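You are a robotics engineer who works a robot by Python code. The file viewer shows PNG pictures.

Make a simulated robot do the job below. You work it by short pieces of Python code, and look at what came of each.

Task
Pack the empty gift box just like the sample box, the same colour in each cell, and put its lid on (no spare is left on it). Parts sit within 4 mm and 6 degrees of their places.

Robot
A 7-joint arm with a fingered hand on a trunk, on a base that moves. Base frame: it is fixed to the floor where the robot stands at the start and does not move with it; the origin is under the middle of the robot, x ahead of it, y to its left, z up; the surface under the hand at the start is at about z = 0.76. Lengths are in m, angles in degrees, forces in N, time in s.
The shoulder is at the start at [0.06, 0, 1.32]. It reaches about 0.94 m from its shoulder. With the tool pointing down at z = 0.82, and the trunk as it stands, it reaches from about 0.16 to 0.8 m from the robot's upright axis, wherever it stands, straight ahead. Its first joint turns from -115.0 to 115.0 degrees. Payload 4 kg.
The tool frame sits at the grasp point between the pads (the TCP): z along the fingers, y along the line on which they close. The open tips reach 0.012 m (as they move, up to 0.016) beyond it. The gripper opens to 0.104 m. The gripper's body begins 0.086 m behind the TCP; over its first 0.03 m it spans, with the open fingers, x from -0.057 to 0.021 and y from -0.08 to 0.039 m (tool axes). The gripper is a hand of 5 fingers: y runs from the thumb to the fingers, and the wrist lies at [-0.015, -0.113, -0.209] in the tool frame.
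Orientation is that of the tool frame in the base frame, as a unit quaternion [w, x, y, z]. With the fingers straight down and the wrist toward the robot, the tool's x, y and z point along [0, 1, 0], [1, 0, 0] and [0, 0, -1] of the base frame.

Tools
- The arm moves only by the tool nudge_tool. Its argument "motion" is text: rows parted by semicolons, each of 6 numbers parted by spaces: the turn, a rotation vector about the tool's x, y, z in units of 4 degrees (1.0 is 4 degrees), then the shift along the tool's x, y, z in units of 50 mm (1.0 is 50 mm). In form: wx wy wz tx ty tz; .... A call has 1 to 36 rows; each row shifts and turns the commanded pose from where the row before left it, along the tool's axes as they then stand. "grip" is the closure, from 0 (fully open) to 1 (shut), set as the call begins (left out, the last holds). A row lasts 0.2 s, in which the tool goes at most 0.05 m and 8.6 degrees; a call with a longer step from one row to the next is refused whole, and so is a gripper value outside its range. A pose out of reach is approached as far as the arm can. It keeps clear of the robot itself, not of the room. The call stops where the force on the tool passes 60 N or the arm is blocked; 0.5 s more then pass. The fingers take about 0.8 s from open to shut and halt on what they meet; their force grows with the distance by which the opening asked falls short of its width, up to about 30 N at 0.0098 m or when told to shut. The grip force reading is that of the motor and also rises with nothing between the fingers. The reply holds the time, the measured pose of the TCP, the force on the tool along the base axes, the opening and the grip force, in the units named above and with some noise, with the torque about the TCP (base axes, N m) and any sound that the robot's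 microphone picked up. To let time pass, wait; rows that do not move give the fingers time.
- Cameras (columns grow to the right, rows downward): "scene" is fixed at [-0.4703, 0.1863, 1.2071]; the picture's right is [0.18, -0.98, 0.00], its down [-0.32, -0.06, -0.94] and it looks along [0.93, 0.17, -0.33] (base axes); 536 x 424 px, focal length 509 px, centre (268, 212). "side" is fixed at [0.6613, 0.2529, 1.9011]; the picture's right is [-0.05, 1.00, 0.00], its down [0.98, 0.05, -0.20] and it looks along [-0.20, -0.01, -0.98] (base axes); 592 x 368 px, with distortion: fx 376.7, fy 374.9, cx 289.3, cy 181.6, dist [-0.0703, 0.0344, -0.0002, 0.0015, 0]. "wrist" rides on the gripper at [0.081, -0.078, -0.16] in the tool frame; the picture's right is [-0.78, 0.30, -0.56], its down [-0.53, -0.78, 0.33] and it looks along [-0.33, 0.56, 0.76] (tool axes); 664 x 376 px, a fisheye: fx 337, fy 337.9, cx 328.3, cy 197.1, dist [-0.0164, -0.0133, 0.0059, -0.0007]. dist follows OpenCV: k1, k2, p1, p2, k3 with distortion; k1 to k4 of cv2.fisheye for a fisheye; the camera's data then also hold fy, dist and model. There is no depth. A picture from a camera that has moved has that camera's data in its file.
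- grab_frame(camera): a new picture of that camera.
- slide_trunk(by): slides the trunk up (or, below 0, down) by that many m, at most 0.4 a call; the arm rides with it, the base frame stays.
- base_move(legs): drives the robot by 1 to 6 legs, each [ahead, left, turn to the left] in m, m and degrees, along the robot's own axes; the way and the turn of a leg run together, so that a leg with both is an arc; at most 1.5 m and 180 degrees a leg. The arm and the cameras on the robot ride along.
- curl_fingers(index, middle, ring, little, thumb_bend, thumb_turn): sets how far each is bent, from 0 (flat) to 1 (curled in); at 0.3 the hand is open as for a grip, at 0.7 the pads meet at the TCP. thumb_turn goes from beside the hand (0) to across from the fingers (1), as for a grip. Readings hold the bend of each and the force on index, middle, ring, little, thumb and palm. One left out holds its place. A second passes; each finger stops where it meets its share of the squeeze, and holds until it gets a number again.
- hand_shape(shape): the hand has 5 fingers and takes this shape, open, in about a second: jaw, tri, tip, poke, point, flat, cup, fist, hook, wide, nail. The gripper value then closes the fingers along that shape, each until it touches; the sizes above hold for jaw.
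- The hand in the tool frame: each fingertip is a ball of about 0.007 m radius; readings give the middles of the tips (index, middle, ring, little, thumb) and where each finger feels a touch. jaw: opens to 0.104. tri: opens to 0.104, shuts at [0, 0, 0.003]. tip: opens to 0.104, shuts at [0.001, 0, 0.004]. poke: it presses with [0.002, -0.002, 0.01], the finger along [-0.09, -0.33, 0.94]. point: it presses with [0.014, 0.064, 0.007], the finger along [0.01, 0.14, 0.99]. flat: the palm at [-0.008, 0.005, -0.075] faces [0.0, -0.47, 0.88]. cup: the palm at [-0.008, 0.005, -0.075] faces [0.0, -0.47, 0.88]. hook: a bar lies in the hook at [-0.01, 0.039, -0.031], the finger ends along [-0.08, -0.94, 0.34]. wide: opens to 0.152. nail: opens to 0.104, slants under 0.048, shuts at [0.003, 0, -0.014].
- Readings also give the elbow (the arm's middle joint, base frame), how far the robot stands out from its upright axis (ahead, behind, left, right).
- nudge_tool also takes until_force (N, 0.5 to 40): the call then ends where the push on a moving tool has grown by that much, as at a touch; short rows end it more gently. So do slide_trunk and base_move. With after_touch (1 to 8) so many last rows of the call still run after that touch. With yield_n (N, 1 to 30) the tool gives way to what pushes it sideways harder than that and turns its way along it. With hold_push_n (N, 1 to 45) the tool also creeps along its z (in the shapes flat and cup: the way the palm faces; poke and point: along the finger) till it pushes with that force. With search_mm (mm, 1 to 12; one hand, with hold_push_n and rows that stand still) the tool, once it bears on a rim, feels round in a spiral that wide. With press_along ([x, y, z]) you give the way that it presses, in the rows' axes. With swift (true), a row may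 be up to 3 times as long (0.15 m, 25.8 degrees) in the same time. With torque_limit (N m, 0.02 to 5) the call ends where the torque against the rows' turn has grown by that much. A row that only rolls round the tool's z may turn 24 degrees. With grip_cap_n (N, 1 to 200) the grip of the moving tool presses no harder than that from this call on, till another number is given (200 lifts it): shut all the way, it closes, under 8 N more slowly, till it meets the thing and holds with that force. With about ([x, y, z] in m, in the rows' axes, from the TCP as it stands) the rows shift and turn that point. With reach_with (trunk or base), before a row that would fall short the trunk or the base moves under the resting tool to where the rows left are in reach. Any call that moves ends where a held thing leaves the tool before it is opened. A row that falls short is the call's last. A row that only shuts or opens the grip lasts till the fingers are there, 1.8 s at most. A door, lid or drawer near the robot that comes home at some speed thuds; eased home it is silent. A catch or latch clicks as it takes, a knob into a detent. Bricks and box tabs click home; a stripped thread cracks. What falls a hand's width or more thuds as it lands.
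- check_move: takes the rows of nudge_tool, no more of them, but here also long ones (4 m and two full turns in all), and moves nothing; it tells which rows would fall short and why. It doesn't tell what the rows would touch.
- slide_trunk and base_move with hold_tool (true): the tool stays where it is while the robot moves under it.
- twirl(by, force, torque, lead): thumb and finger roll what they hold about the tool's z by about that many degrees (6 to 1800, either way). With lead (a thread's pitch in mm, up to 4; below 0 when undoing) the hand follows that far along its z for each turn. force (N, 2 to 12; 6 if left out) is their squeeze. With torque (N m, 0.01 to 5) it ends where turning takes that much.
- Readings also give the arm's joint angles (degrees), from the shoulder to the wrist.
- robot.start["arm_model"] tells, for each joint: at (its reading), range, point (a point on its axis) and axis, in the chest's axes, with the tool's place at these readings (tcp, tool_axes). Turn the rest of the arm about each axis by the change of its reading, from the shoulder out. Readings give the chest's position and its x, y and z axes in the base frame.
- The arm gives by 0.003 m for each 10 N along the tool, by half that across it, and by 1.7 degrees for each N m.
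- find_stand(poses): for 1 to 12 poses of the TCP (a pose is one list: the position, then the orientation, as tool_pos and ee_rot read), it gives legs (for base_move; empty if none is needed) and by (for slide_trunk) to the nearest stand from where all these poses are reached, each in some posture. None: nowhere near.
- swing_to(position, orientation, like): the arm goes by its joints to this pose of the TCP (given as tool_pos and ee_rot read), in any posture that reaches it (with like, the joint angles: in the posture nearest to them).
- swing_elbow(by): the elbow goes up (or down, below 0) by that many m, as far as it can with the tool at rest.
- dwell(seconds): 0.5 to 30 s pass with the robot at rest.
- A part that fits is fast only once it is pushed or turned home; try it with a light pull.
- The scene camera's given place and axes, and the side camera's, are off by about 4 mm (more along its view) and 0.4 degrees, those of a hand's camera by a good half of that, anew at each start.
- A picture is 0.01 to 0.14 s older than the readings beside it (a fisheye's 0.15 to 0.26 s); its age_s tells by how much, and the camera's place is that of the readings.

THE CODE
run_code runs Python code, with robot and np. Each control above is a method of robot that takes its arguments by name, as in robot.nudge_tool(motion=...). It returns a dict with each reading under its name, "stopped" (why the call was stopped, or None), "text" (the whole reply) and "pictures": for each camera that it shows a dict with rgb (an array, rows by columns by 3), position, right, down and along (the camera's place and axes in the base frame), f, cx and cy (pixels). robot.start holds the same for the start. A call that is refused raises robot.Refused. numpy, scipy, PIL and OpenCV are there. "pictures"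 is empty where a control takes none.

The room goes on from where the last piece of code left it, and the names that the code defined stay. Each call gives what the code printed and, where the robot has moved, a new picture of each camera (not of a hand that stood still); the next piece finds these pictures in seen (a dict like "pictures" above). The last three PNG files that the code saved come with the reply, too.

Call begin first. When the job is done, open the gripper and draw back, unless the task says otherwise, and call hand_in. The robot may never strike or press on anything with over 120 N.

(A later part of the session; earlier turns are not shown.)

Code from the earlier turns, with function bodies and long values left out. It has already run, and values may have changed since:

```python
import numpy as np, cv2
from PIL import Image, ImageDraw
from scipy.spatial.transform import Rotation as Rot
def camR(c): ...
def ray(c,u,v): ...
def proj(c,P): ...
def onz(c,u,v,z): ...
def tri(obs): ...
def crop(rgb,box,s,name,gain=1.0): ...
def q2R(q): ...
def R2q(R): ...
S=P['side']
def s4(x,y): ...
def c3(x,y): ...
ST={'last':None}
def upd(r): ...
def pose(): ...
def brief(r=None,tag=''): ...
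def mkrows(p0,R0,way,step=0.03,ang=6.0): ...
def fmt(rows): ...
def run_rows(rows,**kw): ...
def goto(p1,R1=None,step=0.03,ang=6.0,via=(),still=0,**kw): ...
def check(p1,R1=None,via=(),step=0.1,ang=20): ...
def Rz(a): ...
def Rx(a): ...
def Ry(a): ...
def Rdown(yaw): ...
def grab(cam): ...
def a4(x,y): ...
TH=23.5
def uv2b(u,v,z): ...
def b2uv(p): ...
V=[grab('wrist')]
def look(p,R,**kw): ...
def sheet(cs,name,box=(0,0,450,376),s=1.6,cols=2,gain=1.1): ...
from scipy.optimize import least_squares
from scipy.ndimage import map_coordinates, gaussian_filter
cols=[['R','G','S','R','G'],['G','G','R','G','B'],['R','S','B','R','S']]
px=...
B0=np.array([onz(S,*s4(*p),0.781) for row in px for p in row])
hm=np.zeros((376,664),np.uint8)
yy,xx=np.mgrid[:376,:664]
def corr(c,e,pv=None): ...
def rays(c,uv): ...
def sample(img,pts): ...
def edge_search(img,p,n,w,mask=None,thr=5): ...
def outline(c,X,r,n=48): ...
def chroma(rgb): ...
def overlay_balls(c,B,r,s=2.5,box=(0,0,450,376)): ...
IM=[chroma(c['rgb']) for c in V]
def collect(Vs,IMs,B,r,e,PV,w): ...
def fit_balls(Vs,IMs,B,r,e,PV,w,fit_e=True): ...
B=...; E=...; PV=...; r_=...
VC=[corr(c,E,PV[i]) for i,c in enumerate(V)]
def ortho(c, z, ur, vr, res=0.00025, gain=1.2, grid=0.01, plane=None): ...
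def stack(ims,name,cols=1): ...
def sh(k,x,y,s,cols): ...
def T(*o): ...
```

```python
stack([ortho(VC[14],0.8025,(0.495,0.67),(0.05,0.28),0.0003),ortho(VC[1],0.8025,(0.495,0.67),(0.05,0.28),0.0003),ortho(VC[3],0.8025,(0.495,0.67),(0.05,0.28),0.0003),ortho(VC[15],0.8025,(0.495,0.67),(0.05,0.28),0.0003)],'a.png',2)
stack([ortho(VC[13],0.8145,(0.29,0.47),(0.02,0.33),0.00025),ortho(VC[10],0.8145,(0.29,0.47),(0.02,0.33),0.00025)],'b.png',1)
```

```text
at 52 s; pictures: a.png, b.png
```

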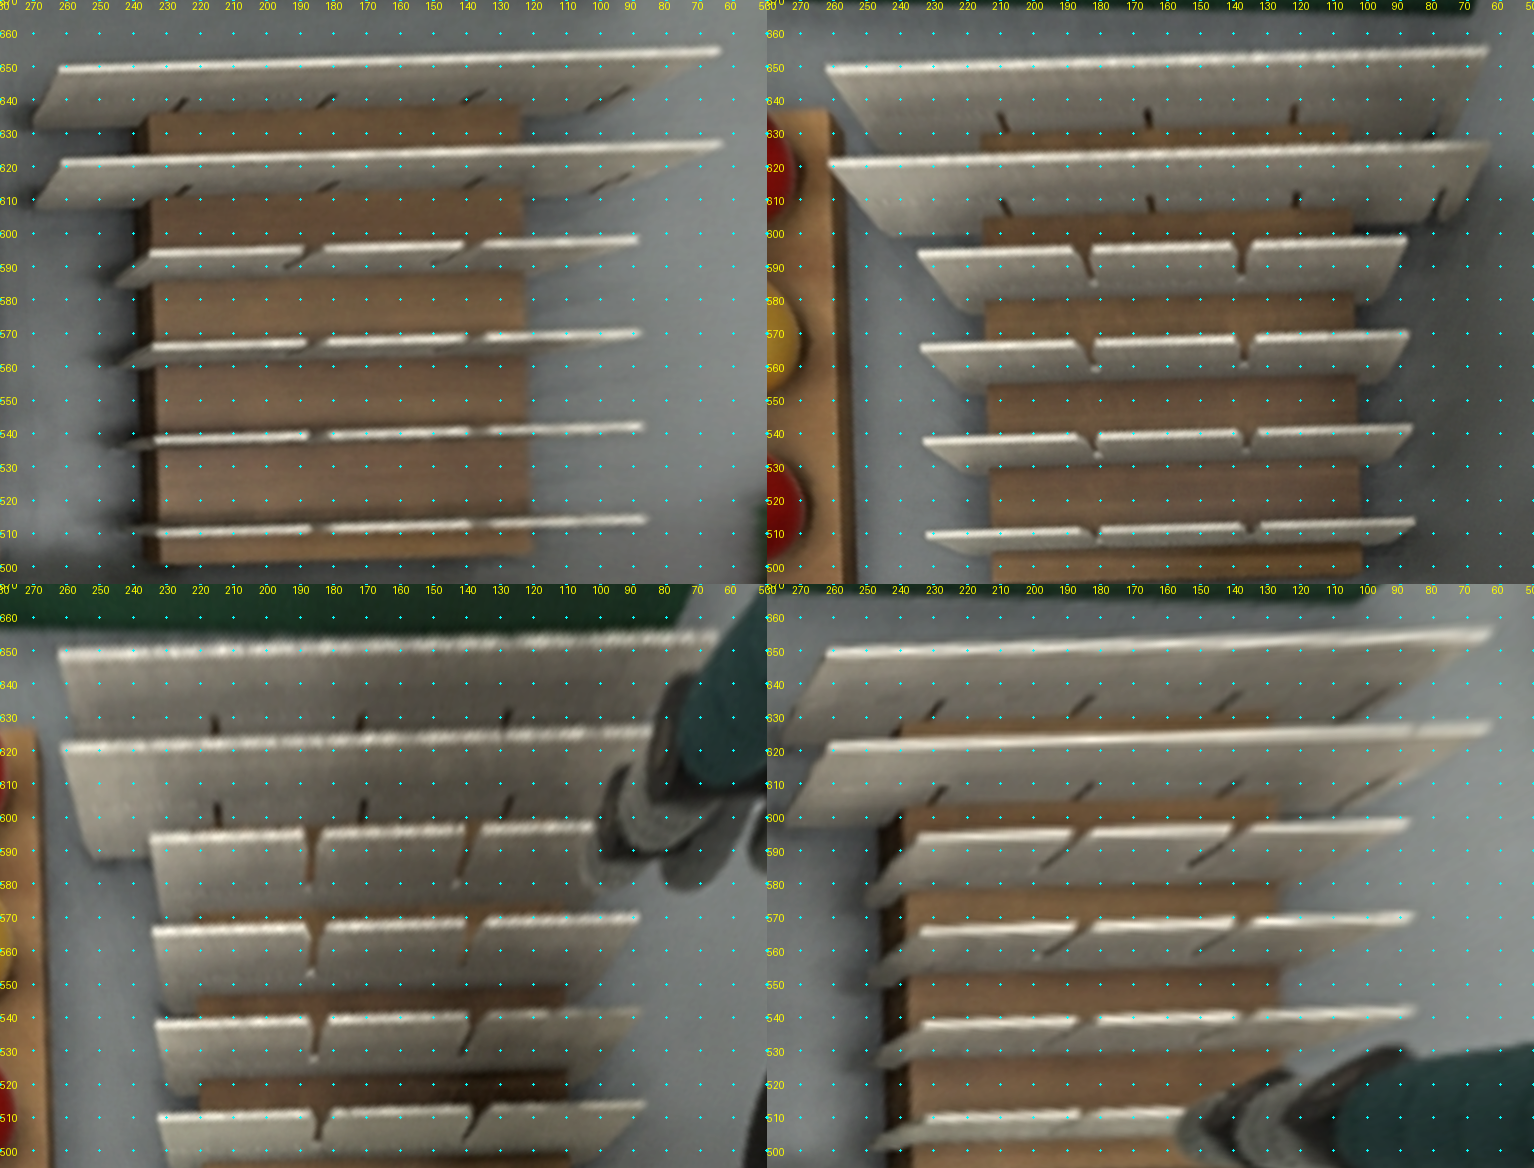

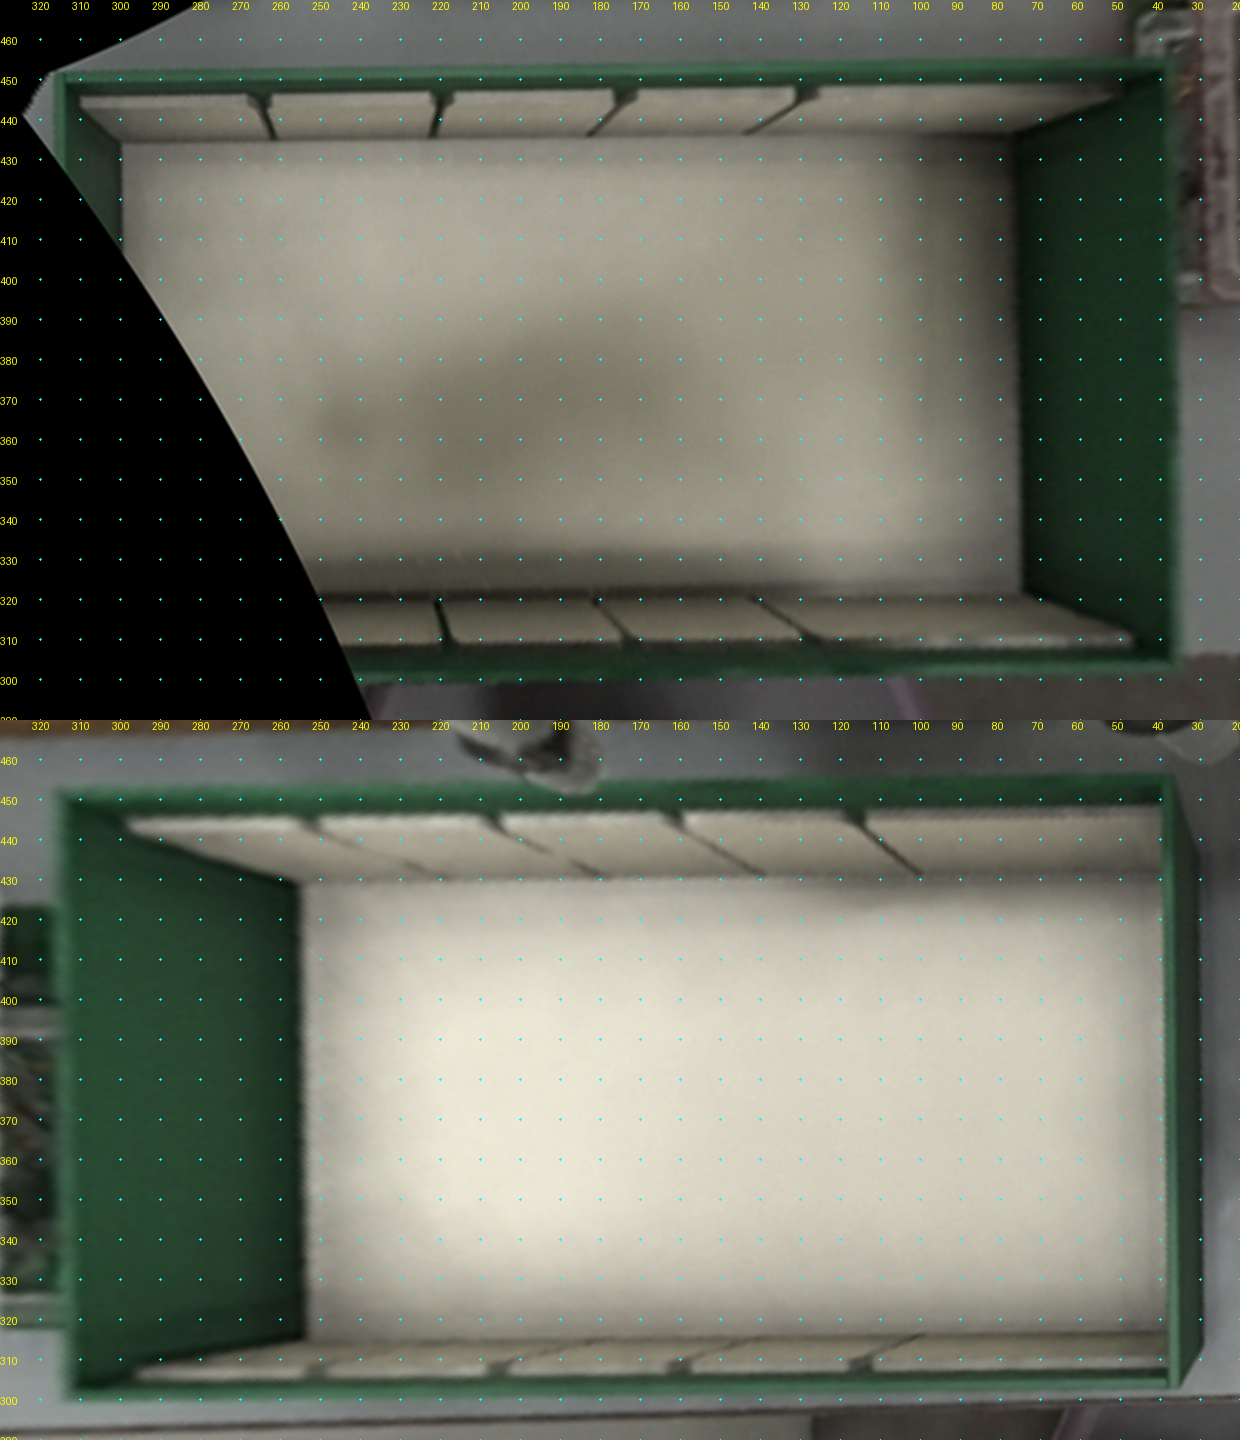

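```python
lib3=r'''
def seg_obs(c,img,A,Bp,w,n=30,mask=None,thr=8,t0=0.04,t1=0.96):
    t=np.linspace(t0,t1,n); Pp=A+(Bp-A)*t[:,None]; p=proj(c,Pp); p2=proj(c,Pp+(Bp-A)*1e-3); d=p2-p; d/=np.linalg.norm(d,axis=1)[:,None]+1e-12
    nn=np.stack([-d[:,1],d[:,0]],1); q,ok=edge_search(img,p,nn,w,mask,thr)
    return q[ok]
def fit_edges(model,x0,cams,imgs,ws=(4,2.5,1.5),prior=None,masks=None,n=30,thr=8,verbose=True):
    x=np.array(x0,float)
    for w in ws:
        obs=[]
        for vi,c in enumerate(cams):
            for si,(A,Bp,vis) in enumerate(model(x,c)):
                if not vis: continue
                q=seg_obs(c,imgs[vi],A,Bp,w,n,hm if masks is None else masks[vi],thr)
                if len(q)>=4: obs.append((vi,si,rays(c,q)@camR(c)))
        def res(x):
            ms=[model(x,c) for c in cams]; out=[]
            for vi,si,rr in obs:
                A,Bp,_=ms[vi][si]; cp=np.array(cams[vi]['position']); nn=np.cross(A-cp,Bp-cp); nn/=np.linalg.norm(nn); out.append(rr@nn*337)
            o=np.concatenate(out); o=np.sign(o)*np.sqrt(2*0.4**2*np.log1p((o/0.4)**2/2))
            return o if prior is None else np.r_[o,(x-np.array(x0))/np.array(prior)]
        s=least_squares(res,x,x_scale='jac'); x=s.x
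    nn=sum(len(o[2]) for o in obs)
    if verbose: print('edges',len(obs),'pts',nn,'rms %.2f'%np.sqrt(np.mean(s.fun[:nn]**2)))
    return x
def draw_model(c,segs,box=(0,0,450,376),s=2.5,gain=1.2,allsegs=False):
    im=Image.fromarray(np.clip(c['rgb']*gain,0,255).astype(np.uint8)).crop(box); im=im.resize((int(im.width*s),int(im.height*s)),Image.BICUBIC); d=ImageDraw.Draw(im)
    for A,Bp,vis in segs:
        if not (vis or allsegs): continue
        n=max(3,int(np.linalg.norm(Bp-A)/0.003)); p=proj(c,A+(Bp-A)*np.linspace(0,1,n)[:,None])
        for q in p: x,y=(q[0]-box[0]+.5)*s,(q[1]-box[1]+.5)*s; d.ellipse([x-.6,y-.6,x+.6,y+.6],fill=(255,0,255))
    return im
def boxmodel(x,c):
    u,v,a,W,L,z,t=x[:7]; R=Rz(TH+a); o=uv2b(u,v,0); cp=R.T@(np.array(c['position'])-o); segs=[]
    F=lambda p:o+R@np.array(p)
    for s in (1,-1):
        segs.append((F([s*W/2,-L/2,z]),F([s*W/2,L/2,z]),s*cp[0]<W/2-0.003))
        segs.append((F([s*(W/2-t),-L/2,z]),F([s*(W/2-t),L/2,z]),s*cp[0]>W/2+0.04))
        segs.append((F([-W/2,s*L/2,z]),F([W/2,s*L/2,z]),s*cp[1]<L/2-0.003))
        segs.append((F([-W/2,s*(L/2-t),z]),F([W/2,s*(L/2-t),z]),s*cp[1]>L/2+0.003))
        if len(x)>7:
            segs.append((F([-W/2+.008,s*(L/2-t),x[7]]),F([W/2-.008,s*(L/2-t),x[7]]),s*cp[1]<L/2-0.01 and abs(cp[0])<W/2))
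    return segs
'''
open('lib3.py','w').write(lib3); exec(lib3)
ids=[1,2,3,4,5,7,8,9,10,11,12,13,14,15]
xb=fit_edges(boxmodel,[0.378,0.176,0.6,0.152,0.280,0.8145,0.002,0.753],[VC[i] for i in ids],[IM[i] for i in ids],ws=(5,3,2,1.5))
print(xb)
stack([draw_model(VC[i],boxmodel(xb,VC[i]),s=1.8) for i in (4,10,12,14)],'a.png',2)
```

```text
edges 49 pts 928 rms 0.37
[ 0.3779  0.1762  0.7     0.1481  0.2742  0.8144 -0.0001  0.7596]
at 52 s; pictures: a.png
```

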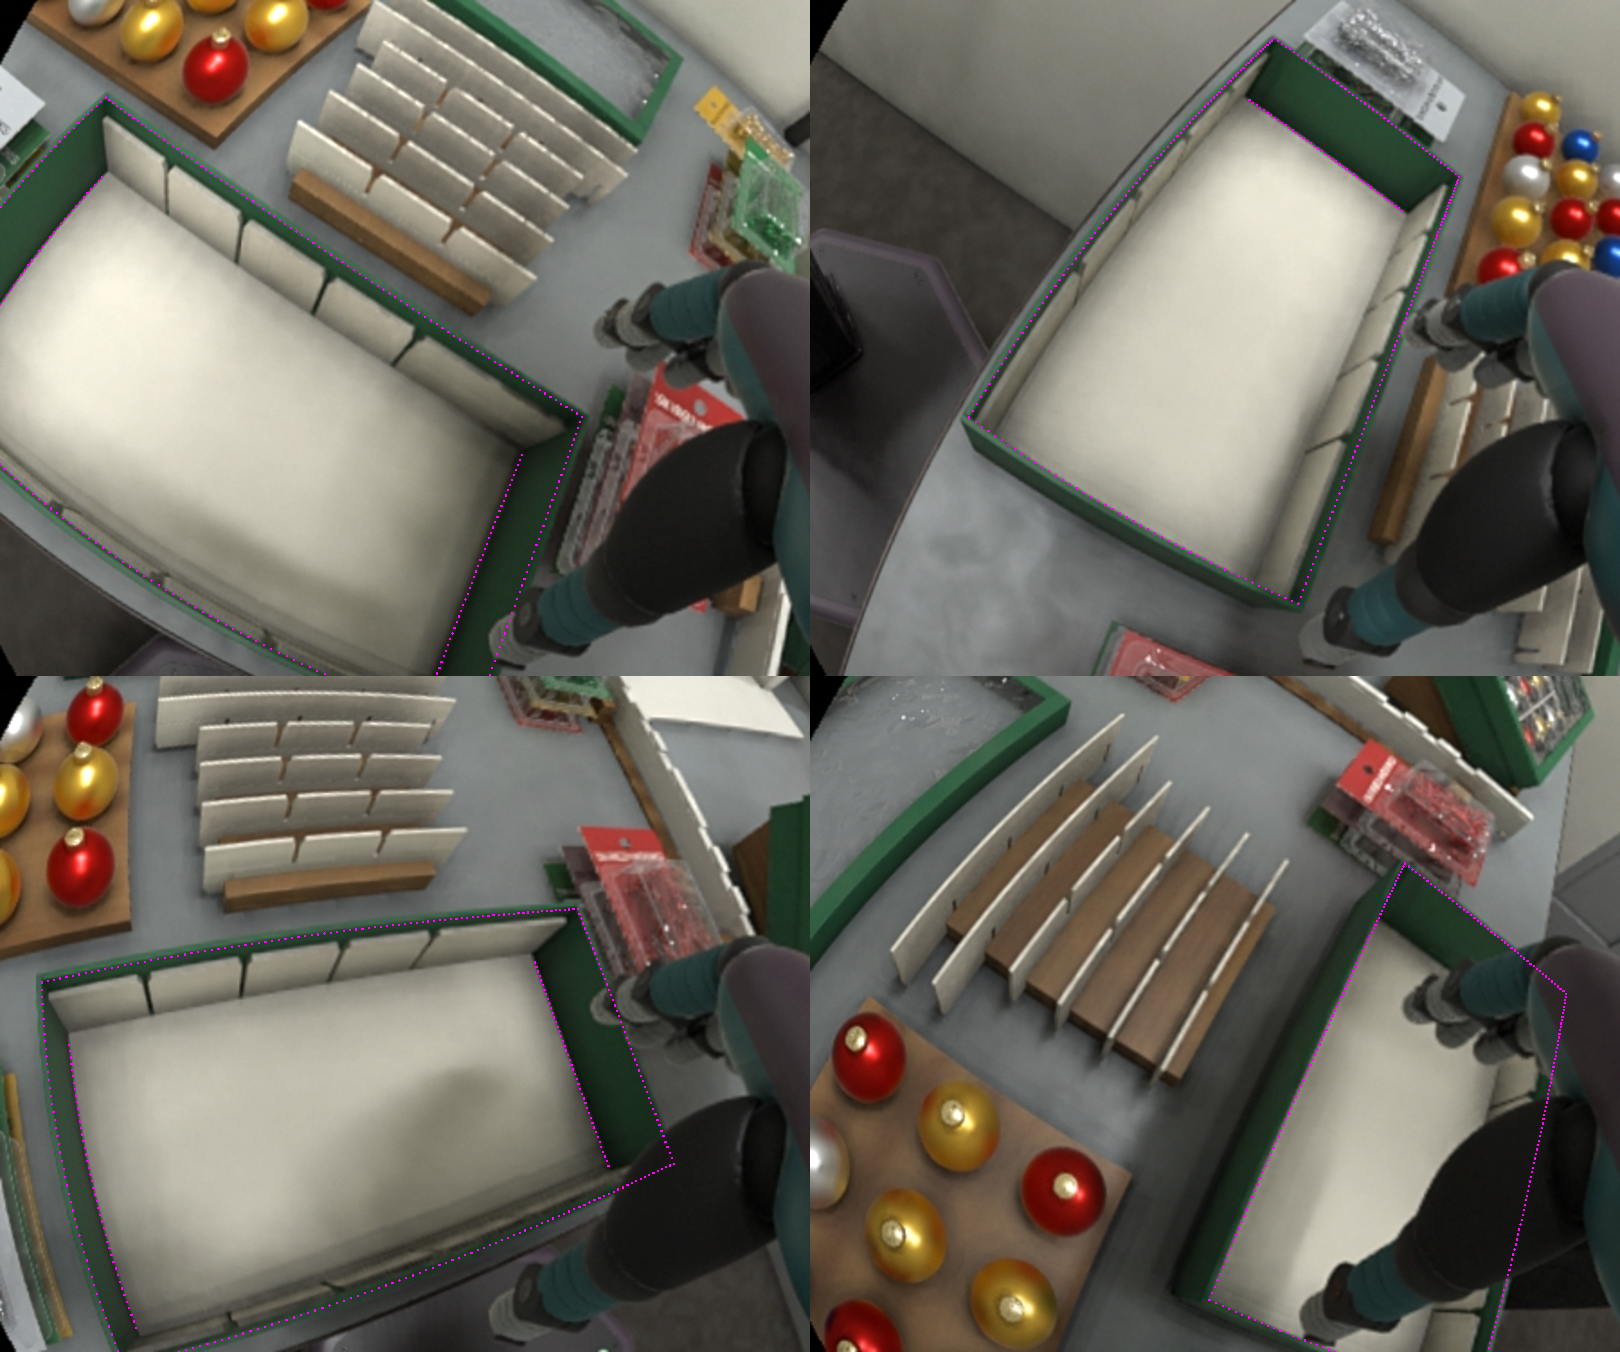

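```python
def boxF(xb): 
    R=Rz(TH+xb[2]); o=uv2b(xb[0],xb[1],0); return o,R
def rect_img(c,o,ax,ay,xr,yr,res=0.00025,gain=1.2,grid=None):
    xs=np.arange(xr[0],xr[1],res); ys=np.arange(yr[1],yr[0],-res); X,Y=np.meshgrid(xs,ys)
    p=proj(c,o+X[...,None]*ax+Y[...,None]*ay).astype(np.float32)
    im=cv2.remap(c['rgb'],p[...,0],p[...,1],cv2.INTER_CUBIC); im=Image.fromarray(np.clip(im*gain,0,255).astype(np.uint8))
    if grid:
        d=ImageDraw.Draw(im)
        for x in np.arange(np.ceil(xr[0]/grid)*grid,xr[1],grid):
            d.text(((x-xr[0])/res-8,0),'%.0f'%(x*1000),fill=(255,255,0))
            for y in np.arange(np.ceil(yr[0]/grid)*grid,yr[1],grid):
                a,b=(x-xr[0])/res,(yr[1]-y)/res; d.ellipse([a-1,b-1,a+1,b+1],fill=(0,255,255))
        for y in np.arange(np.ceil(yr[0]/grid)*grid,yr[1],grid): d.text((0,(yr[1]-y)/res-5),'%.0f'%(y*1000),fill=(255,255,0))
    return im
o,Rb=boxF(xb); ez=np.array([0,0,1.])
def prof(c,o,ax,ay,xs,ys):
    X,Y=np.meshgrid(xs,ys); p=proj(c,o+X[...,None]*ax+Y[...,None]*ay); v=sample(c['rgb'].astype(float),p)
    ok=(p[...,0]>0)&(p[...,0]<663)&(p[...,1]>0)&(p[...,1]<375); ok&=hm[np.clip(p[...,1].astype(int),0,375),np.clip(p[...,0].astype(int),0,663)]==0
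    ok=ok.all(1)
    return v[ok].mean(0) if ok.sum()>5 else None
ims=[]
for nm,ax,ay,h,ext in [('far',Rb[:,0],Rb[:,1],0.074,0.1),('near',-Rb[:,0],Rb[:,1],0.074,0.1),('left',Rb[:,1],Rb[:,0],0.137,0.06),('right',-Rb[:,1],Rb[:,0],0.137,0.06)]:
    xs=np.arange(h-0.008,h+0.008,0.00005); im=Image.new('RGB',(400,16*30+20)); d=ImageDraw.Draw(im)
    for i in range(16):
        pr=prof(VC[i],o+ez*0.8144,ax,ay,xs,np.linspace(-ext,ext,100))
        if pr is None: continue
        im.paste(Image.fromarray(np.clip(np.repeat(pr[None],28,0)*1.6,0,255).astype(np.uint8)),(0,20+i*30))
        d.text((325,28+i*30),'%d: %.0f'%(i,((np.array(VC[i]['position'])-o)@ax-h)*1000),fill=(255,255,0))
    for k in range(-8,9,2): d.line([(160+k*20,12),(160+k*20,500)],fill=(255,0,255) if k==0 else (0,120,255),width=1); d.text((155+k*20,0),str(k))
    d.text((340,0),nm); ims.append(im)
stack(ims,'a.png',4)
stack([rect_img(VC[i],o+Rb[:,0]*0.071*s,-Rb[:,1],ez,(-0.145,0.145),(0.75,0.82),0.00022,grid=0.01) for i,s in ((4,1),(12,1),(11,1),(9,-1))],'b.png')
```

```text
at 52 s; pictures: a.png, b.png
```

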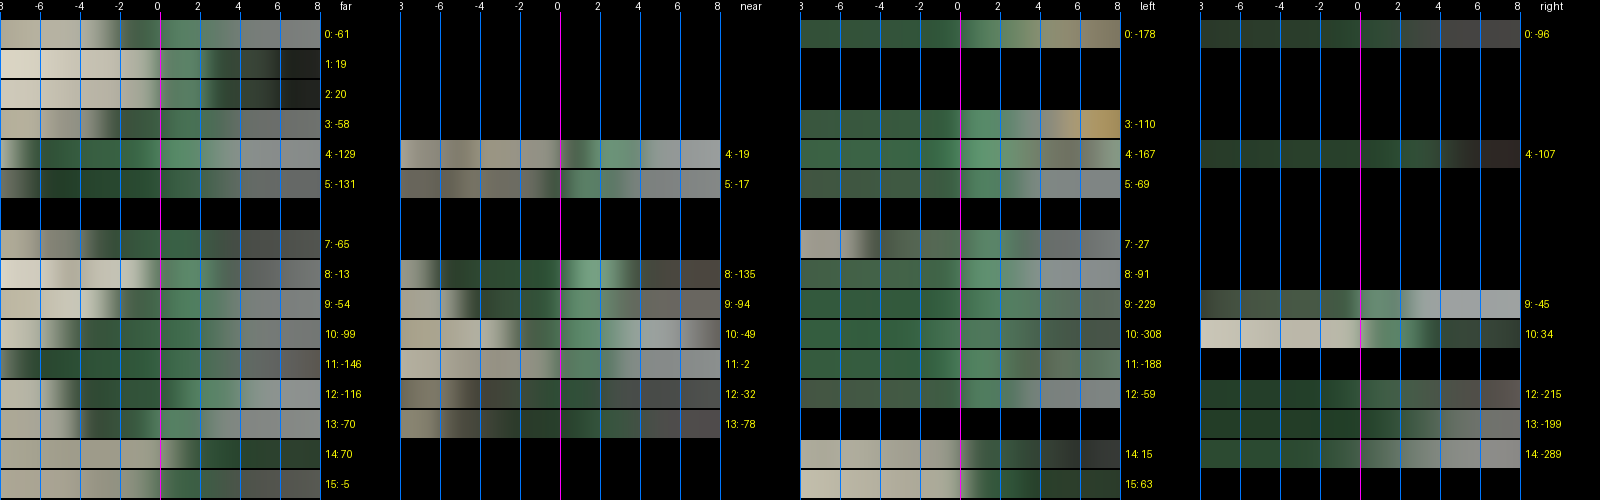

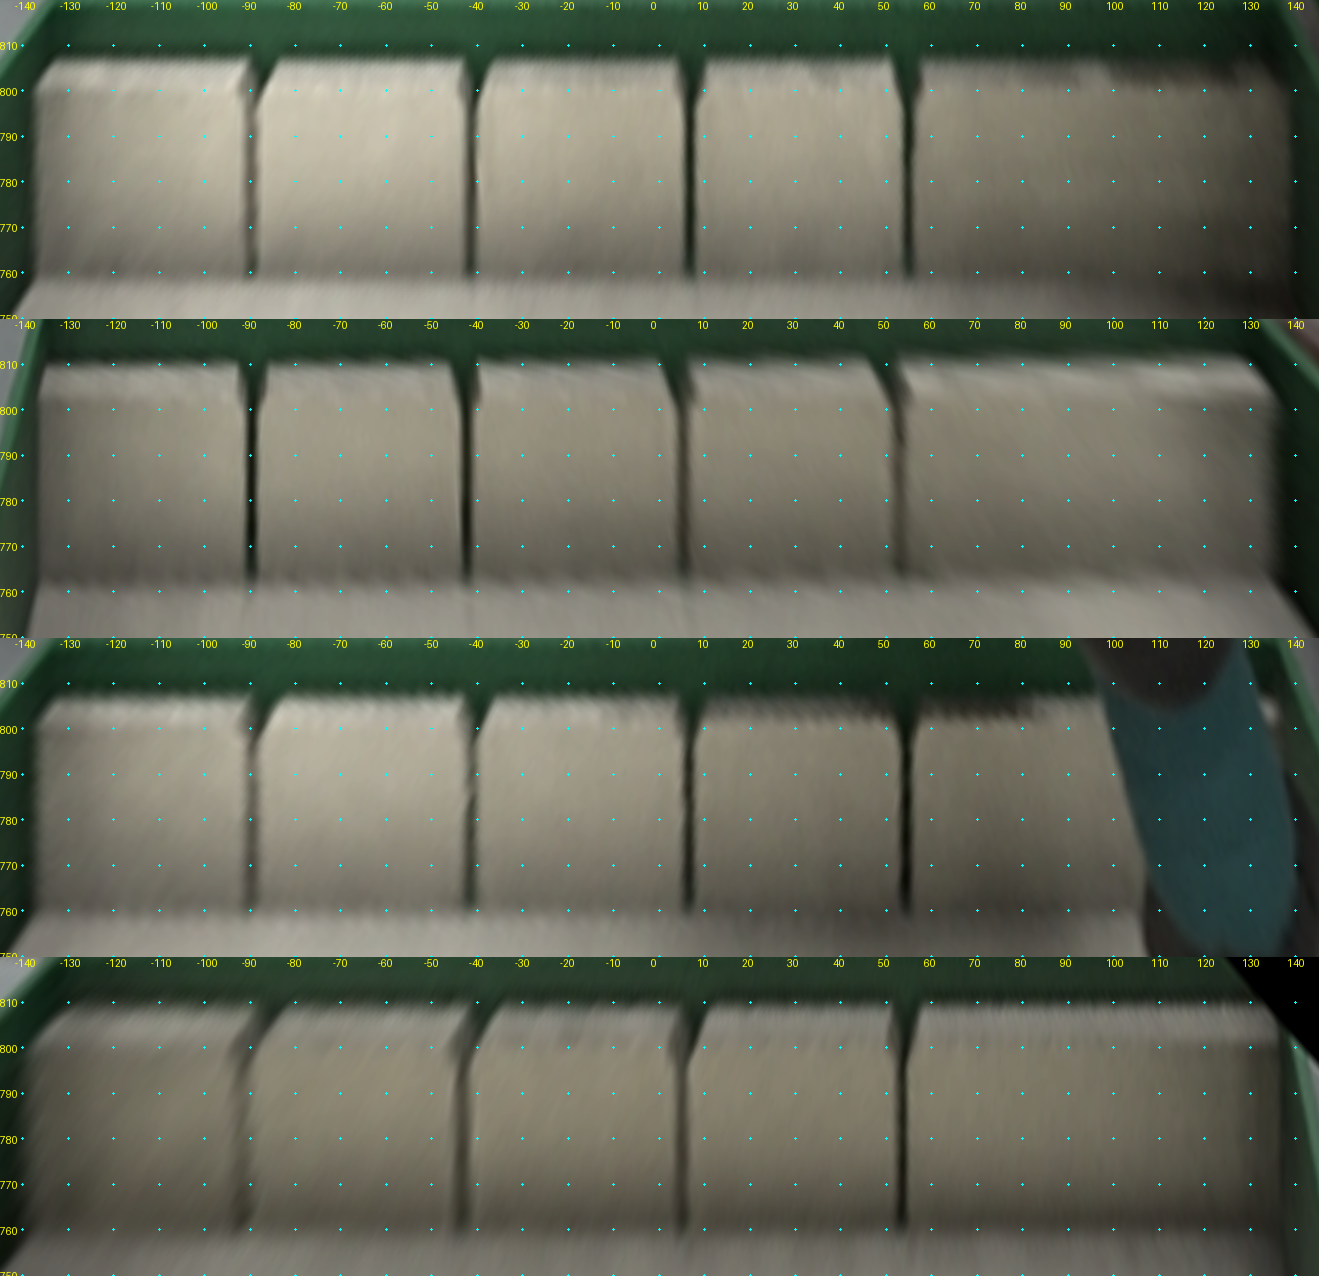

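```python
r=goto(uv2b(0.36,0.33,0.96),Rdown(TH+75),via=[(uv2b(0.44,0.26,0.96),Rdown(TH))]); brief()
def setgrip(g,n=1,**kw):
    r=upd(robot.nudge_tool(motion='; '.join(['0 0 0 0 0 0']*n),grip=g,**kw)); return r
ims=[]; imw=[]
for shp in ('jaw','tri','tip','nail'):
    upd(robot.hand_shape(shape=shp))
    for g in (0.7,0.85):
        r=setgrip(g,3); print(shp,g,r['gripper_width'],r['bend'],r['fingertips'])
    sc=r['pictures']['scene'] if 'scene' in r['pictures'] else grab('scene')
    q=proj(sc,pose()[0]); x,y=int(q[0]),int(q[1])
    ims.append(crop(sc['rgb'],(x-60,y-100,x+70,y+20),3.5,'t.png',1.4)); imw.append(crop(grab('wrist')['rgb'],(230,130,500,376),1.7,'t.png',1.4))
stack(ims+imw,'a.png',4)
import os; os.remove('t.png')
```

```text
t 56.7 pos [0.1975, 0.4461, 0.9595] F [0.4, 0.2, 0.0] w 0.1036 gf 0.0 ff [0.1, 0.0, 0.0, 0.0, 0.0, 0.1] stop None
jaw 0.7 0.0305 [0.58, 0.58, 0.58, 0.58, 0.58, 1.0] [[0.0069, 0.0235, 0.0038], [-0.0104, 0.0234, 0.0043], [-0.0267, 0.0233, 0.0003], [-0.0431, 0.0244, -0.0121], [-0.0004, -0.0239, 0.0035]]
jaw 0.85 0.0156 [0.64, 0.65, 0.64, 0.64, 0.64, 1.0] [[0.0057, 0.0143, 0.0034], [-0.0106, 0.0149, 0.0034], [-0.0259, 0.0164, -0.0003], [-0.0429, 0.0184, -0.0122], [0.0002, -0.0155, 0.0031]]
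tri 0.7 0.0288 [0.58, 0.58, 0.95, 0.96, 0.59, 1.0] [[0.0075, 0.0222, 0.0037], [-0.009, 0.0236, 0.0036], [-0.0252, -0.0075, -0.0551], [-0.0375, -0.0079, -0.0614], [0.0002, -0.0224, 0.003]]
tri 0.85 0.0136 [0.64, 0.64, 0.95, 0.96, 0.65, 1.0] [[0.0089, 0.0143, 0.004], [-0.0093, 0.0148, 0.0041], [-0.0248, -0.007, -0.0562], [-0.0366, -0.0073, -0.0617], [0.0003, -0.0156, 0.0025]]
tip 0.7 0.0326 [0.58, 0.93, 0.95, 0.96, 0.58, 1.0] [[0.0, 0.0217, 0.0042], [-0.0091, -0.0043, -0.0466], [-0.0246, -0.0074, -0.0546], [-0.0366, -0.0083, -0.0616], [-0.0003, -0.0242, 0.0025]]
tip 0.85 0.0169 [0.65, 0.93, 0.95, 0.96, 0.64, 1.0] [[0.0016, 0.0141, 0.0036], [-0.0091, -0.0043, -0.0466], [-0.0246, -0.0074, -0.0546], [-0.0374, -0.0079, -0.0629], [0.0005, -0.0159, 0.0033]]
nail 0.7 0.0313 [0.7, 0.93, 0.95, 0.96, 0.5, 1.0] [[0.0017, 0.0226, -0.014], [-0.0091, -0.0043, -0.0466], [-0.0246, -0.0074, -0.0546], [-0.0365, -0.0078, -0.0607], [0.0022, -0.0236, -0.0153]]
nail 0.85 0.0153 [0.73, 0.93, 0.95, 0.96, 0.5, 1.0] [[0.0027, 0.0147, -0.014], [-0.0091, -0.0043, -0.0466], [-0.0251, -0.0071, -0.0557], [-0.0365, -0.0078, -0.0607], [0.0025, -0.016, -0.0148]]
at 75 s; pictures: scene, wrist, side, a.png
```

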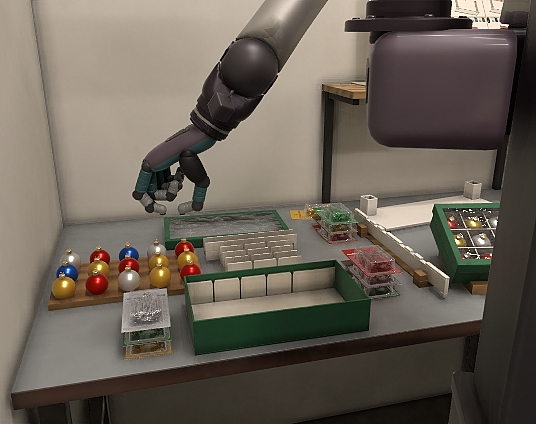

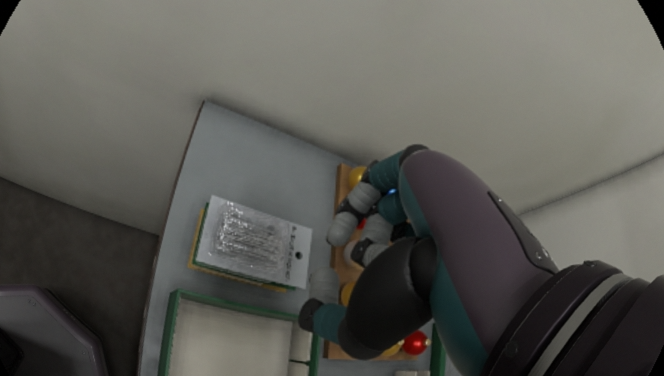

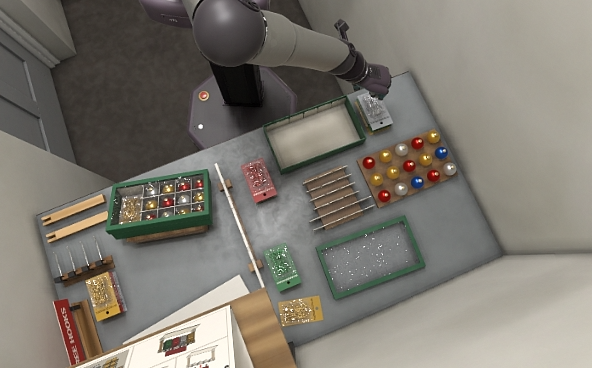

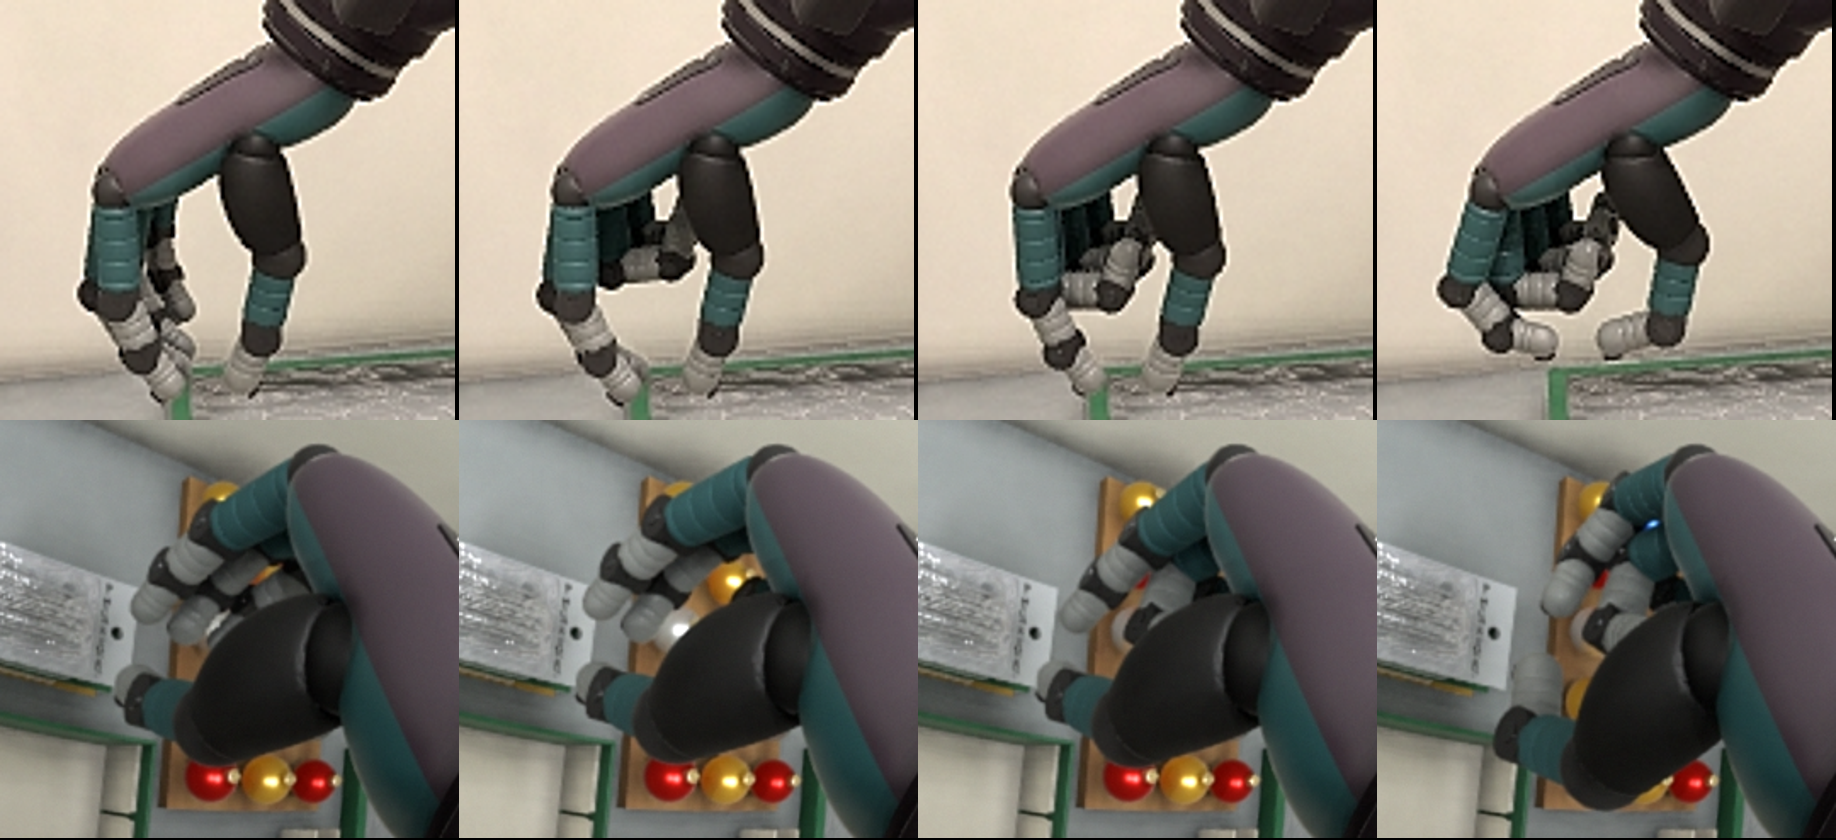

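```python
upd(robot.hand_shape(shape='tri')); r=setgrip(1.0,2,grip_cap_n=8); print(r['gripper_width'],r['gripper_force'],r['fingertips'],r['finger forces'])
r=setgrip(0.92,3); print(r['gripper_width'],r['fingertips'])
tgt=uv2b(0.378,0.176,0.86); Rt=Rdown(TH+90.7)
r=goto(tgt,Rt)
def err(p,R):
    p1,R1=pose(); return np.r_[b2uv(p1-p)*1000,np.degrees(b2uv(Rot.from_matrix(R1@R.T).as_rotvec()))]
print(err(tgt,Rt))
for i in range(4):
    upd(robot.dwell(seconds=0.5)); print('dwell',err(tgt,Rt),ST['last']['wrist_force'])
for i in range(3):
    upd(robot.nudge_tool(motion='0 0 0 0 0 0')); print('zero',err(tgt,Rt),ST['last']['wrist_force'])
for i in range(4):
    goto(tgt,Rt); print('corr',err(tgt,Rt)); upd(robot.dwell(seconds=0.5)); print('  dwell',err(tgt,Rt))
```

```text
0.0273 0.1 [[0.0081, 0.0554, 0.0039], [-0.0088, 0.0023, 0.0039], [-0.0249, -0.0066, -0.0547], [-0.0365, -0.0078, -0.0607], [0.0, -0.0106, 0.0033]] [0.1, 0.0, 0.0, 0.0, 0.0, 0.1]
0.0085 [[0.0092, 0.0116, 0.005], [-0.0088, 0.012, 0.0046], [-0.0253, -0.0068, -0.0558], [-0.036, -0.0086, -0.0617], [0.0002, -0.0122, 0.0032]]
[-2.1285 -0.9607 -1.4     0.0679  0.3369  0.0375]
dwell [-1.9331 -1.2637 -1.4    -0.067   0.2472  0.0375] [0.2, -0.2, 1.0]
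dwell [-1.8932 -1.172  -1.3    -0.067   0.2472  0.0375] [0.1, 0.6, 1.1]
dwell [-1.8932 -1.172  -1.3    -0.067   0.2472  0.0375] [-0.8, -0.6, -0.1]
dwell [-1.8932 -1.172  -1.4    -0.067   0.2472  0.0375] [0.1, -0.7, 0.1]
zero [-1.8932 -1.172  -1.4    -0.067   0.2472  0.0375] [-0.5, 0.5, -0.5]
zero [-1.8932 -1.172  -1.3    -0.067   0.2472  0.0375] [-0.1, 0.5, 0.2]
zero [-1.8932 -1.172  -1.3    -0.067   0.2472  0.0375] [-0.2, 0.0, -0.4]
corr [ 0.7025  0.5345  0.6     0.1793 -0.2698 -0.4345]
  dwell [ 1.3165 -0.0596  1.6     0.1793 -0.2698 -0.4345]
corr [-0.4937  0.2913 -1.1     0.067  -0.2472  0.0375]
  dwell [-0.5335  0.1996 -1.3     0.067  -0.2472  0.0375]
corr [-0.4538  0.383   0.5    -0.067   0.2472  0.1495]
  dwell [-0.3501  0.1198  0.7    -0.2463  0.5171  0.0375]
corr [ 1.8389 -0.6139  0.1     0.      0.      0.1495]
  dwell [ 1.9704 -0.562   0.      0.0896 -0.1349  0.1495]
at 94 s; pictures: scene, wrist, side
```

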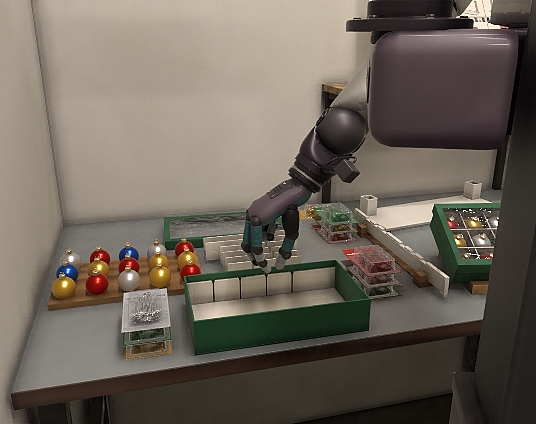

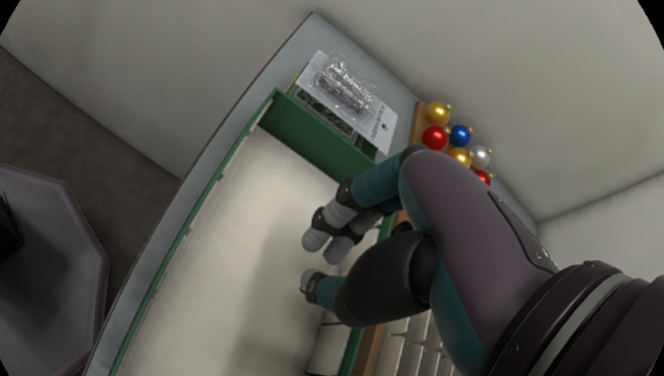

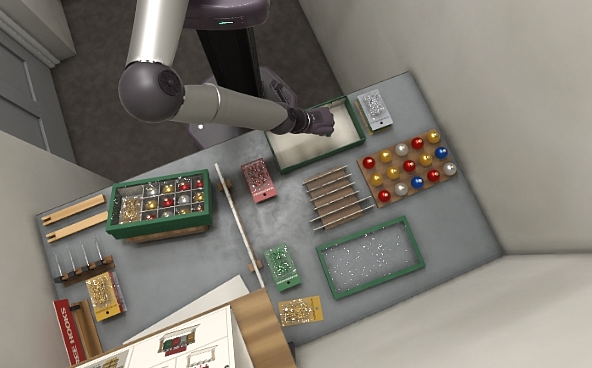

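```python
def rel(d_uv,n=1,still=0,**kw):
    p,R=pose(); d=R.T@(Rz(TH)@np.array(d_uv,float))/n
    return run_rows([np.r_[0,0,0,d/0.05]]*n+[np.zeros(6)]*still,**kw)
p0,R_0=pose()
for i in range(6):
    rel([-0.0004,0,0],still=2); print('u-0.4',err(p0,R_0),ST['last']['joint angles'])
for i in range(4):
    rel([0,0,-0.004],n=2,still=2); print('z-4',err(p0,R_0),ST['last']['joint angles'])
for i in range(3):
    rel([0,0,0.006],n=3,still=2,until_force=5); print('z+6 uf',err(p0,R_0),ST['last']['joint angles'])
for g,cap in ((1.0,8),(0.9,8),(1.0,15),(0.9,15)):
    r=setgrip(g,2,grip_cap_n=cap); print(g,cap,r['gripper_width'],r['gripper_force'],r['fingertips'],r['finger forces'],err(p0,R_0))
```

```text
u-0.4 [0. 0. 0. 0. 0. 0.] [-2.8, 85.0, 36.0, 104.3, -0.6, 2.4, -103.9]
u-0.4 [-1.0685  1.5551  0.      0.      0.      0.    ] [-3.0, 85.0, 36.1, 104.4, -0.5, 2.2, -103.9]
u-0.4 [-1.0446  1.1085  0.2     0.      0.      0.    ] [-2.9, 84.9, 36.1, 104.5, -0.5, 2.3, -103.9]
u-0.4 [-1.0446  1.1085  0.2     0.      0.      0.    ] [-2.9, 84.9, 36.1, 104.5, -0.5, 2.3, -103.9]
u-0.4 [-2.5119  1.7465 -1.3     0.      0.      0.    ] [-2.8, 85.1, 36.0, 104.6, -0.6, 2.1, -103.9]
u-0.4 [-2.4083  1.4833 -1.3     0.      0.      0.    ] [-2.8, 85.0, 36.0, 104.5, -0.6, 2.1, -103.9]
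z-4 [-2.8708  0.9211 -4.      0.      0.      0.    ] [-2.9, 85.6, 36.0, 104.1, -0.8, 2.1, -104.0]
z-4 [-3.3134  1.6588 -7.5    -0.0898  0.1348 -0.    ] [-3.0, 86.3, 35.9, 103.6, -1.1, 2.0, -104.1]
z-4 [ -2.0056   0.654  -11.5      0.       0.       0.    ] [-2.9, 87.0, 35.7, 103.0, -1.4, 2.0, -104.3]
z-4 [ -2.1332   1.3637 -16.       0.       0.       0.    ] [-2.9, 87.5, 35.7, 102.6, -1.5, 2.0, -104.4]
z+6 uf [-2.9107  0.8294 -9.3     0.0225  0.1123  0.0001] [-2.9, 86.5, 35.8, 103.5, -1.3, 2.0, -104.0]
z+6 uf [-2.8548  1.4594 -1.7     0.      0.      0.    ] [-2.9, 85.6, 36.0, 104.2, -1.2, 2.0, -103.6]
z+6 uf [-2.5518  1.6548  2.5     0.      0.      0.    ] [-2.9, 84.7, 36.1, 104.8, -1.0, 2.1, -103.2]
1.0 8 0.0 8.3 [[0.0087, 0.003, 0.0047], [-0.009, 0.0028, 0.003], [-0.024, -0.0068, -0.0595], [-0.0365, -0.0069, -0.0654], [-0.0002, -0.0042, 0.0019]] [0.0, 0.0, 0.1, 0.0, 0.0, 0.1] [-2.6196  1.2481  2.9     0.      0.      0.    ]
0.9 8 0.0091 0.1 [[0.0092, 0.0124, 0.0045], [-0.0088, 0.0121, 0.0036], [-0.0237, -0.0068, -0.0547], [-0.0367, -0.008, -0.0621], [0.0004, -0.0125, 0.0024]] [0.0, 0.0, 0.1, 0.1, 0.2, 0.0] [-2.6196  1.2481  2.9     0.      0.      0.    ]
1.0 15 0.0 14.8 [[0.0086, -0.0011, 0.0025], [-0.0088, 0.0013, 0.0028], [-0.0248, -0.0072, -0.0596], [-0.0353, -0.0082, -0.066], [-0.0008, -0.0047, 0.0029]] [0.0, 0.1, 0.0, 0.1, 0.0, 0.0] [-2.6196  1.2481  2.9     0.      0.      0.    ]
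0.9 15 0.0115 0.0 [[0.0092, 0.0113, 0.0037], [-0.0096, 0.0127, 0.0027], [-0.0252, -0.0069, -0.0553], [-0.0366, -0.0086, -0.0617], [-0.0003, -0.0136, 0.0027]] [0.0, 0.0, 0.1, 0.0, 0.0, 0.0] [-2.6196  1.2481  2.9     0.      0.      0.    ]
at 111 s; pictures: scene, wrist, side
```

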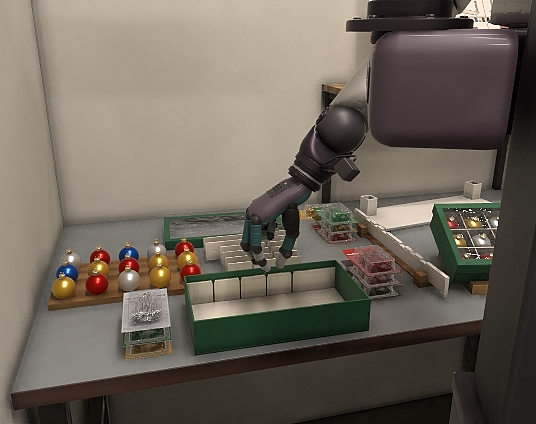

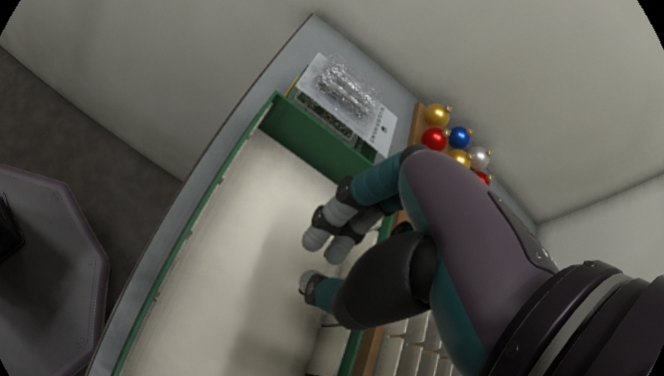

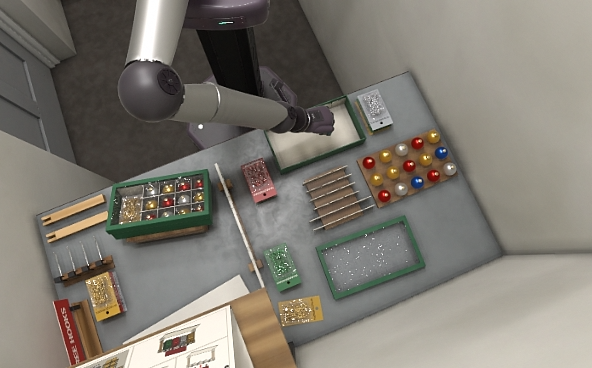

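```python
lib4=r'''
CMD={}
def cmd_reset():
    p,R=pose(); CMD.update(p=p,R=R,n=1)
def cmd_learn():
    p,R=pose(); CMD['n']=min(CMD['n']+1,7); g=1/CMD['n']
    if np.linalg.norm(p-CMD['p'])>0.004: print('  (pose off from command by',b2uv(p-CMD['p'])*1000,')'); CMD['n']=1; g=1
    CMD['p']=CMD['p']+g*(p-CMD['p']); CMD['R']=Rot.from_rotvec(max(g,0.25)*Rot.from_matrix(R@CMD['R'].T).as_rotvec()).as_matrix()@CMD['R']
def goto(p1,R1=None,step=0.03,ang=6.0,via=(),still=1,learn=True,**kw):
    way=list(via)+[(p1,R1)]; rows=mkrows(CMD['p'],CMD['R'],way,step,ang)+[np.zeros(6)]*still
    moved=np.linalg.norm(np.array(p1)-CMD['p'])>0.0008 or len(via)>0
    r=run_rows(rows,**kw)
    if r['stopped']: cmd_reset()
    else:
        CMD['p']=np.array(p1,float)
        for _,R in way:
            if R is not None: CMD['R']=R
        if learn and moved: cmd_learn()
    return r
def rel(d_uv,R1=None,**kw): return goto(CMD['p']+Rz(TH)@np.array(d_uv,float),R1,**kw)
def settle(p1,R1=None,tol=(0.6,0.6,1.0),tries=6,jig=(0,0,0.0015),**kw):
    # land on p1; if the landing is outside tol (mm; u, v, z), lift a little and land again
    for i in range(tries):
        r=goto(p1,R1,still=2,**kw); e=b2uv(pose()[0]-p1)*1000
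        if r['stopped'] or np.all(np.abs(e)<=tol): break
        if i<tries-1: goto(p1+Rz(TH)@np.array(jig),R1,still=1,**kw)
    return e
def show(tag=''):
    r=ST['last']; p,R=pose(); print(tag,'uvz',b2uv(p)*1000,'F(uvz)',b2uv(r['wrist_force']).round(1),'w',r['gripper_width'],'gf',r['gripper_force'],'ff',r['finger forces'],'stop',r['stopped'])
    for l in r['text'].split('\n'):
        if any(k in l for k in ('sound','touch','slip','click','thud','left the')): print('   ',l)
'''
open('lib4.py','w').write(lib4); exec(lib4)
cmd_reset(); Rt=Rdown(TH+90.7)
goto(uv2b(0.378,0.176,0.80),Rt); show()
goto(uv2b(0.378,0.176,0.780),Rt,step=0.01,until_force=3); show()
r=goto(uv2b(0.378,0.176,0.764),Rt,step=0.001,until_force=2.5,still=0); print(r['text']); show()
r=upd(robot.dwell(seconds=1)); show()
rel([0,0,0.01],step=0.005); show()
```

```text
uvz [377.3987 175.7929 801.4   ] F(uvz) [ 0.4 -0.2 -0.2] w 0.0116 gf 0.0 ff [0.1, 0.1, 0.0, 0.0, 0.1, 0.1] stop None
 uvz [378.0127 175.1988 778.2   ] F(uvz) [ 0.1 -0.2  0.5] w 0.0116 gf 0.0 ff [0.1, 0.0, 0.0, 0.1, 0.1, 0.1] stop None
STOPPED: stopped in row 7: the force on the tool changed by as much as was asked; the commanded pose now lies on the row's line, as far along as the tool got
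time: 115.0
tool_pos: [0.2753, 0.3111, 0.7746]
ee_rot: [0.001, -0.211, 0.978, 0.001]
wrist_force: [-0.3, -0.8, 0.6]
torque: [-0.02, -0.01, 0.0]
gripper_width: 0.0116
gripper_force: 0.0
shape: tri
bend: [0.66, 0.67, 0.95, 0.96, 0.66, 1.0]
finger forces: [0.1, 0.1, 0.0, 0.0, 0.1, 0.0]
fingertips: [[0.0092, 0.0113, 0.0037], [-0.0096, 0.0127, 0.0027], [-0.0252, -0.0069, -0.0553], [-0.0366, -0.0086, -0.0617], [-0.0003, -0.0136, 0.0027]]
joint angles: [-2.7, 98.8, 34.7, 92.9, -6.3, 2.6, -106.3]
elbow: [0.4057, 0.0188, 1.2653]
joints allow a turn about the tool's z of: [50.0, -170.0]
trunk travel left (down, up): [-0.9, 0.09]
robot x, y, heading: [-0.0037, 0.0025, 0.0]
stands out: [0.469, 0.276, 0.366, 0.276]
chest position: [0.0014, 0.0023, 1.3201]
chest axes: [[1.0, 0.0, -0.0016], [0.0, 1.0, -0.0012], [0.0016, 0.0012, 1.0]]
stopped in row 7: the force on the tool changed by as much as was asked; the commanded pose now lies on the row's line, as far along as the tool got
 uvz [376.5175 175.5218 774.6   ] F(uvz) [-0.6 -0.6  0.6] w 0.0116 gf 0.0 ff [0.1, 0.1, 0.0, 0.0, 0.1, 0.0] stop stopped in row 7: the force on the tool changed by as much as was asked; the commanded pose now lies on the row's line, as far along as the tool got
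 uvz [376.4656 175.6534 774.7   ] F(uvz) [ 0.5 -0.1 -0.1] w 0.0116 gf 0.1 ff [0.0, 0.1, 0.0, 0.0, 0.0, 0.0] stop None
 uvz [376.7527 175.3104 783.9   ] F(uvz) [ 0.3 -0.1 -0.7] w 0.0116 gf 0.1 ff [0.1, 0.1, 0.1, 0.0, 0.0, 0.0] stop None
at 117 s; pictures: scene, wrist, side
```

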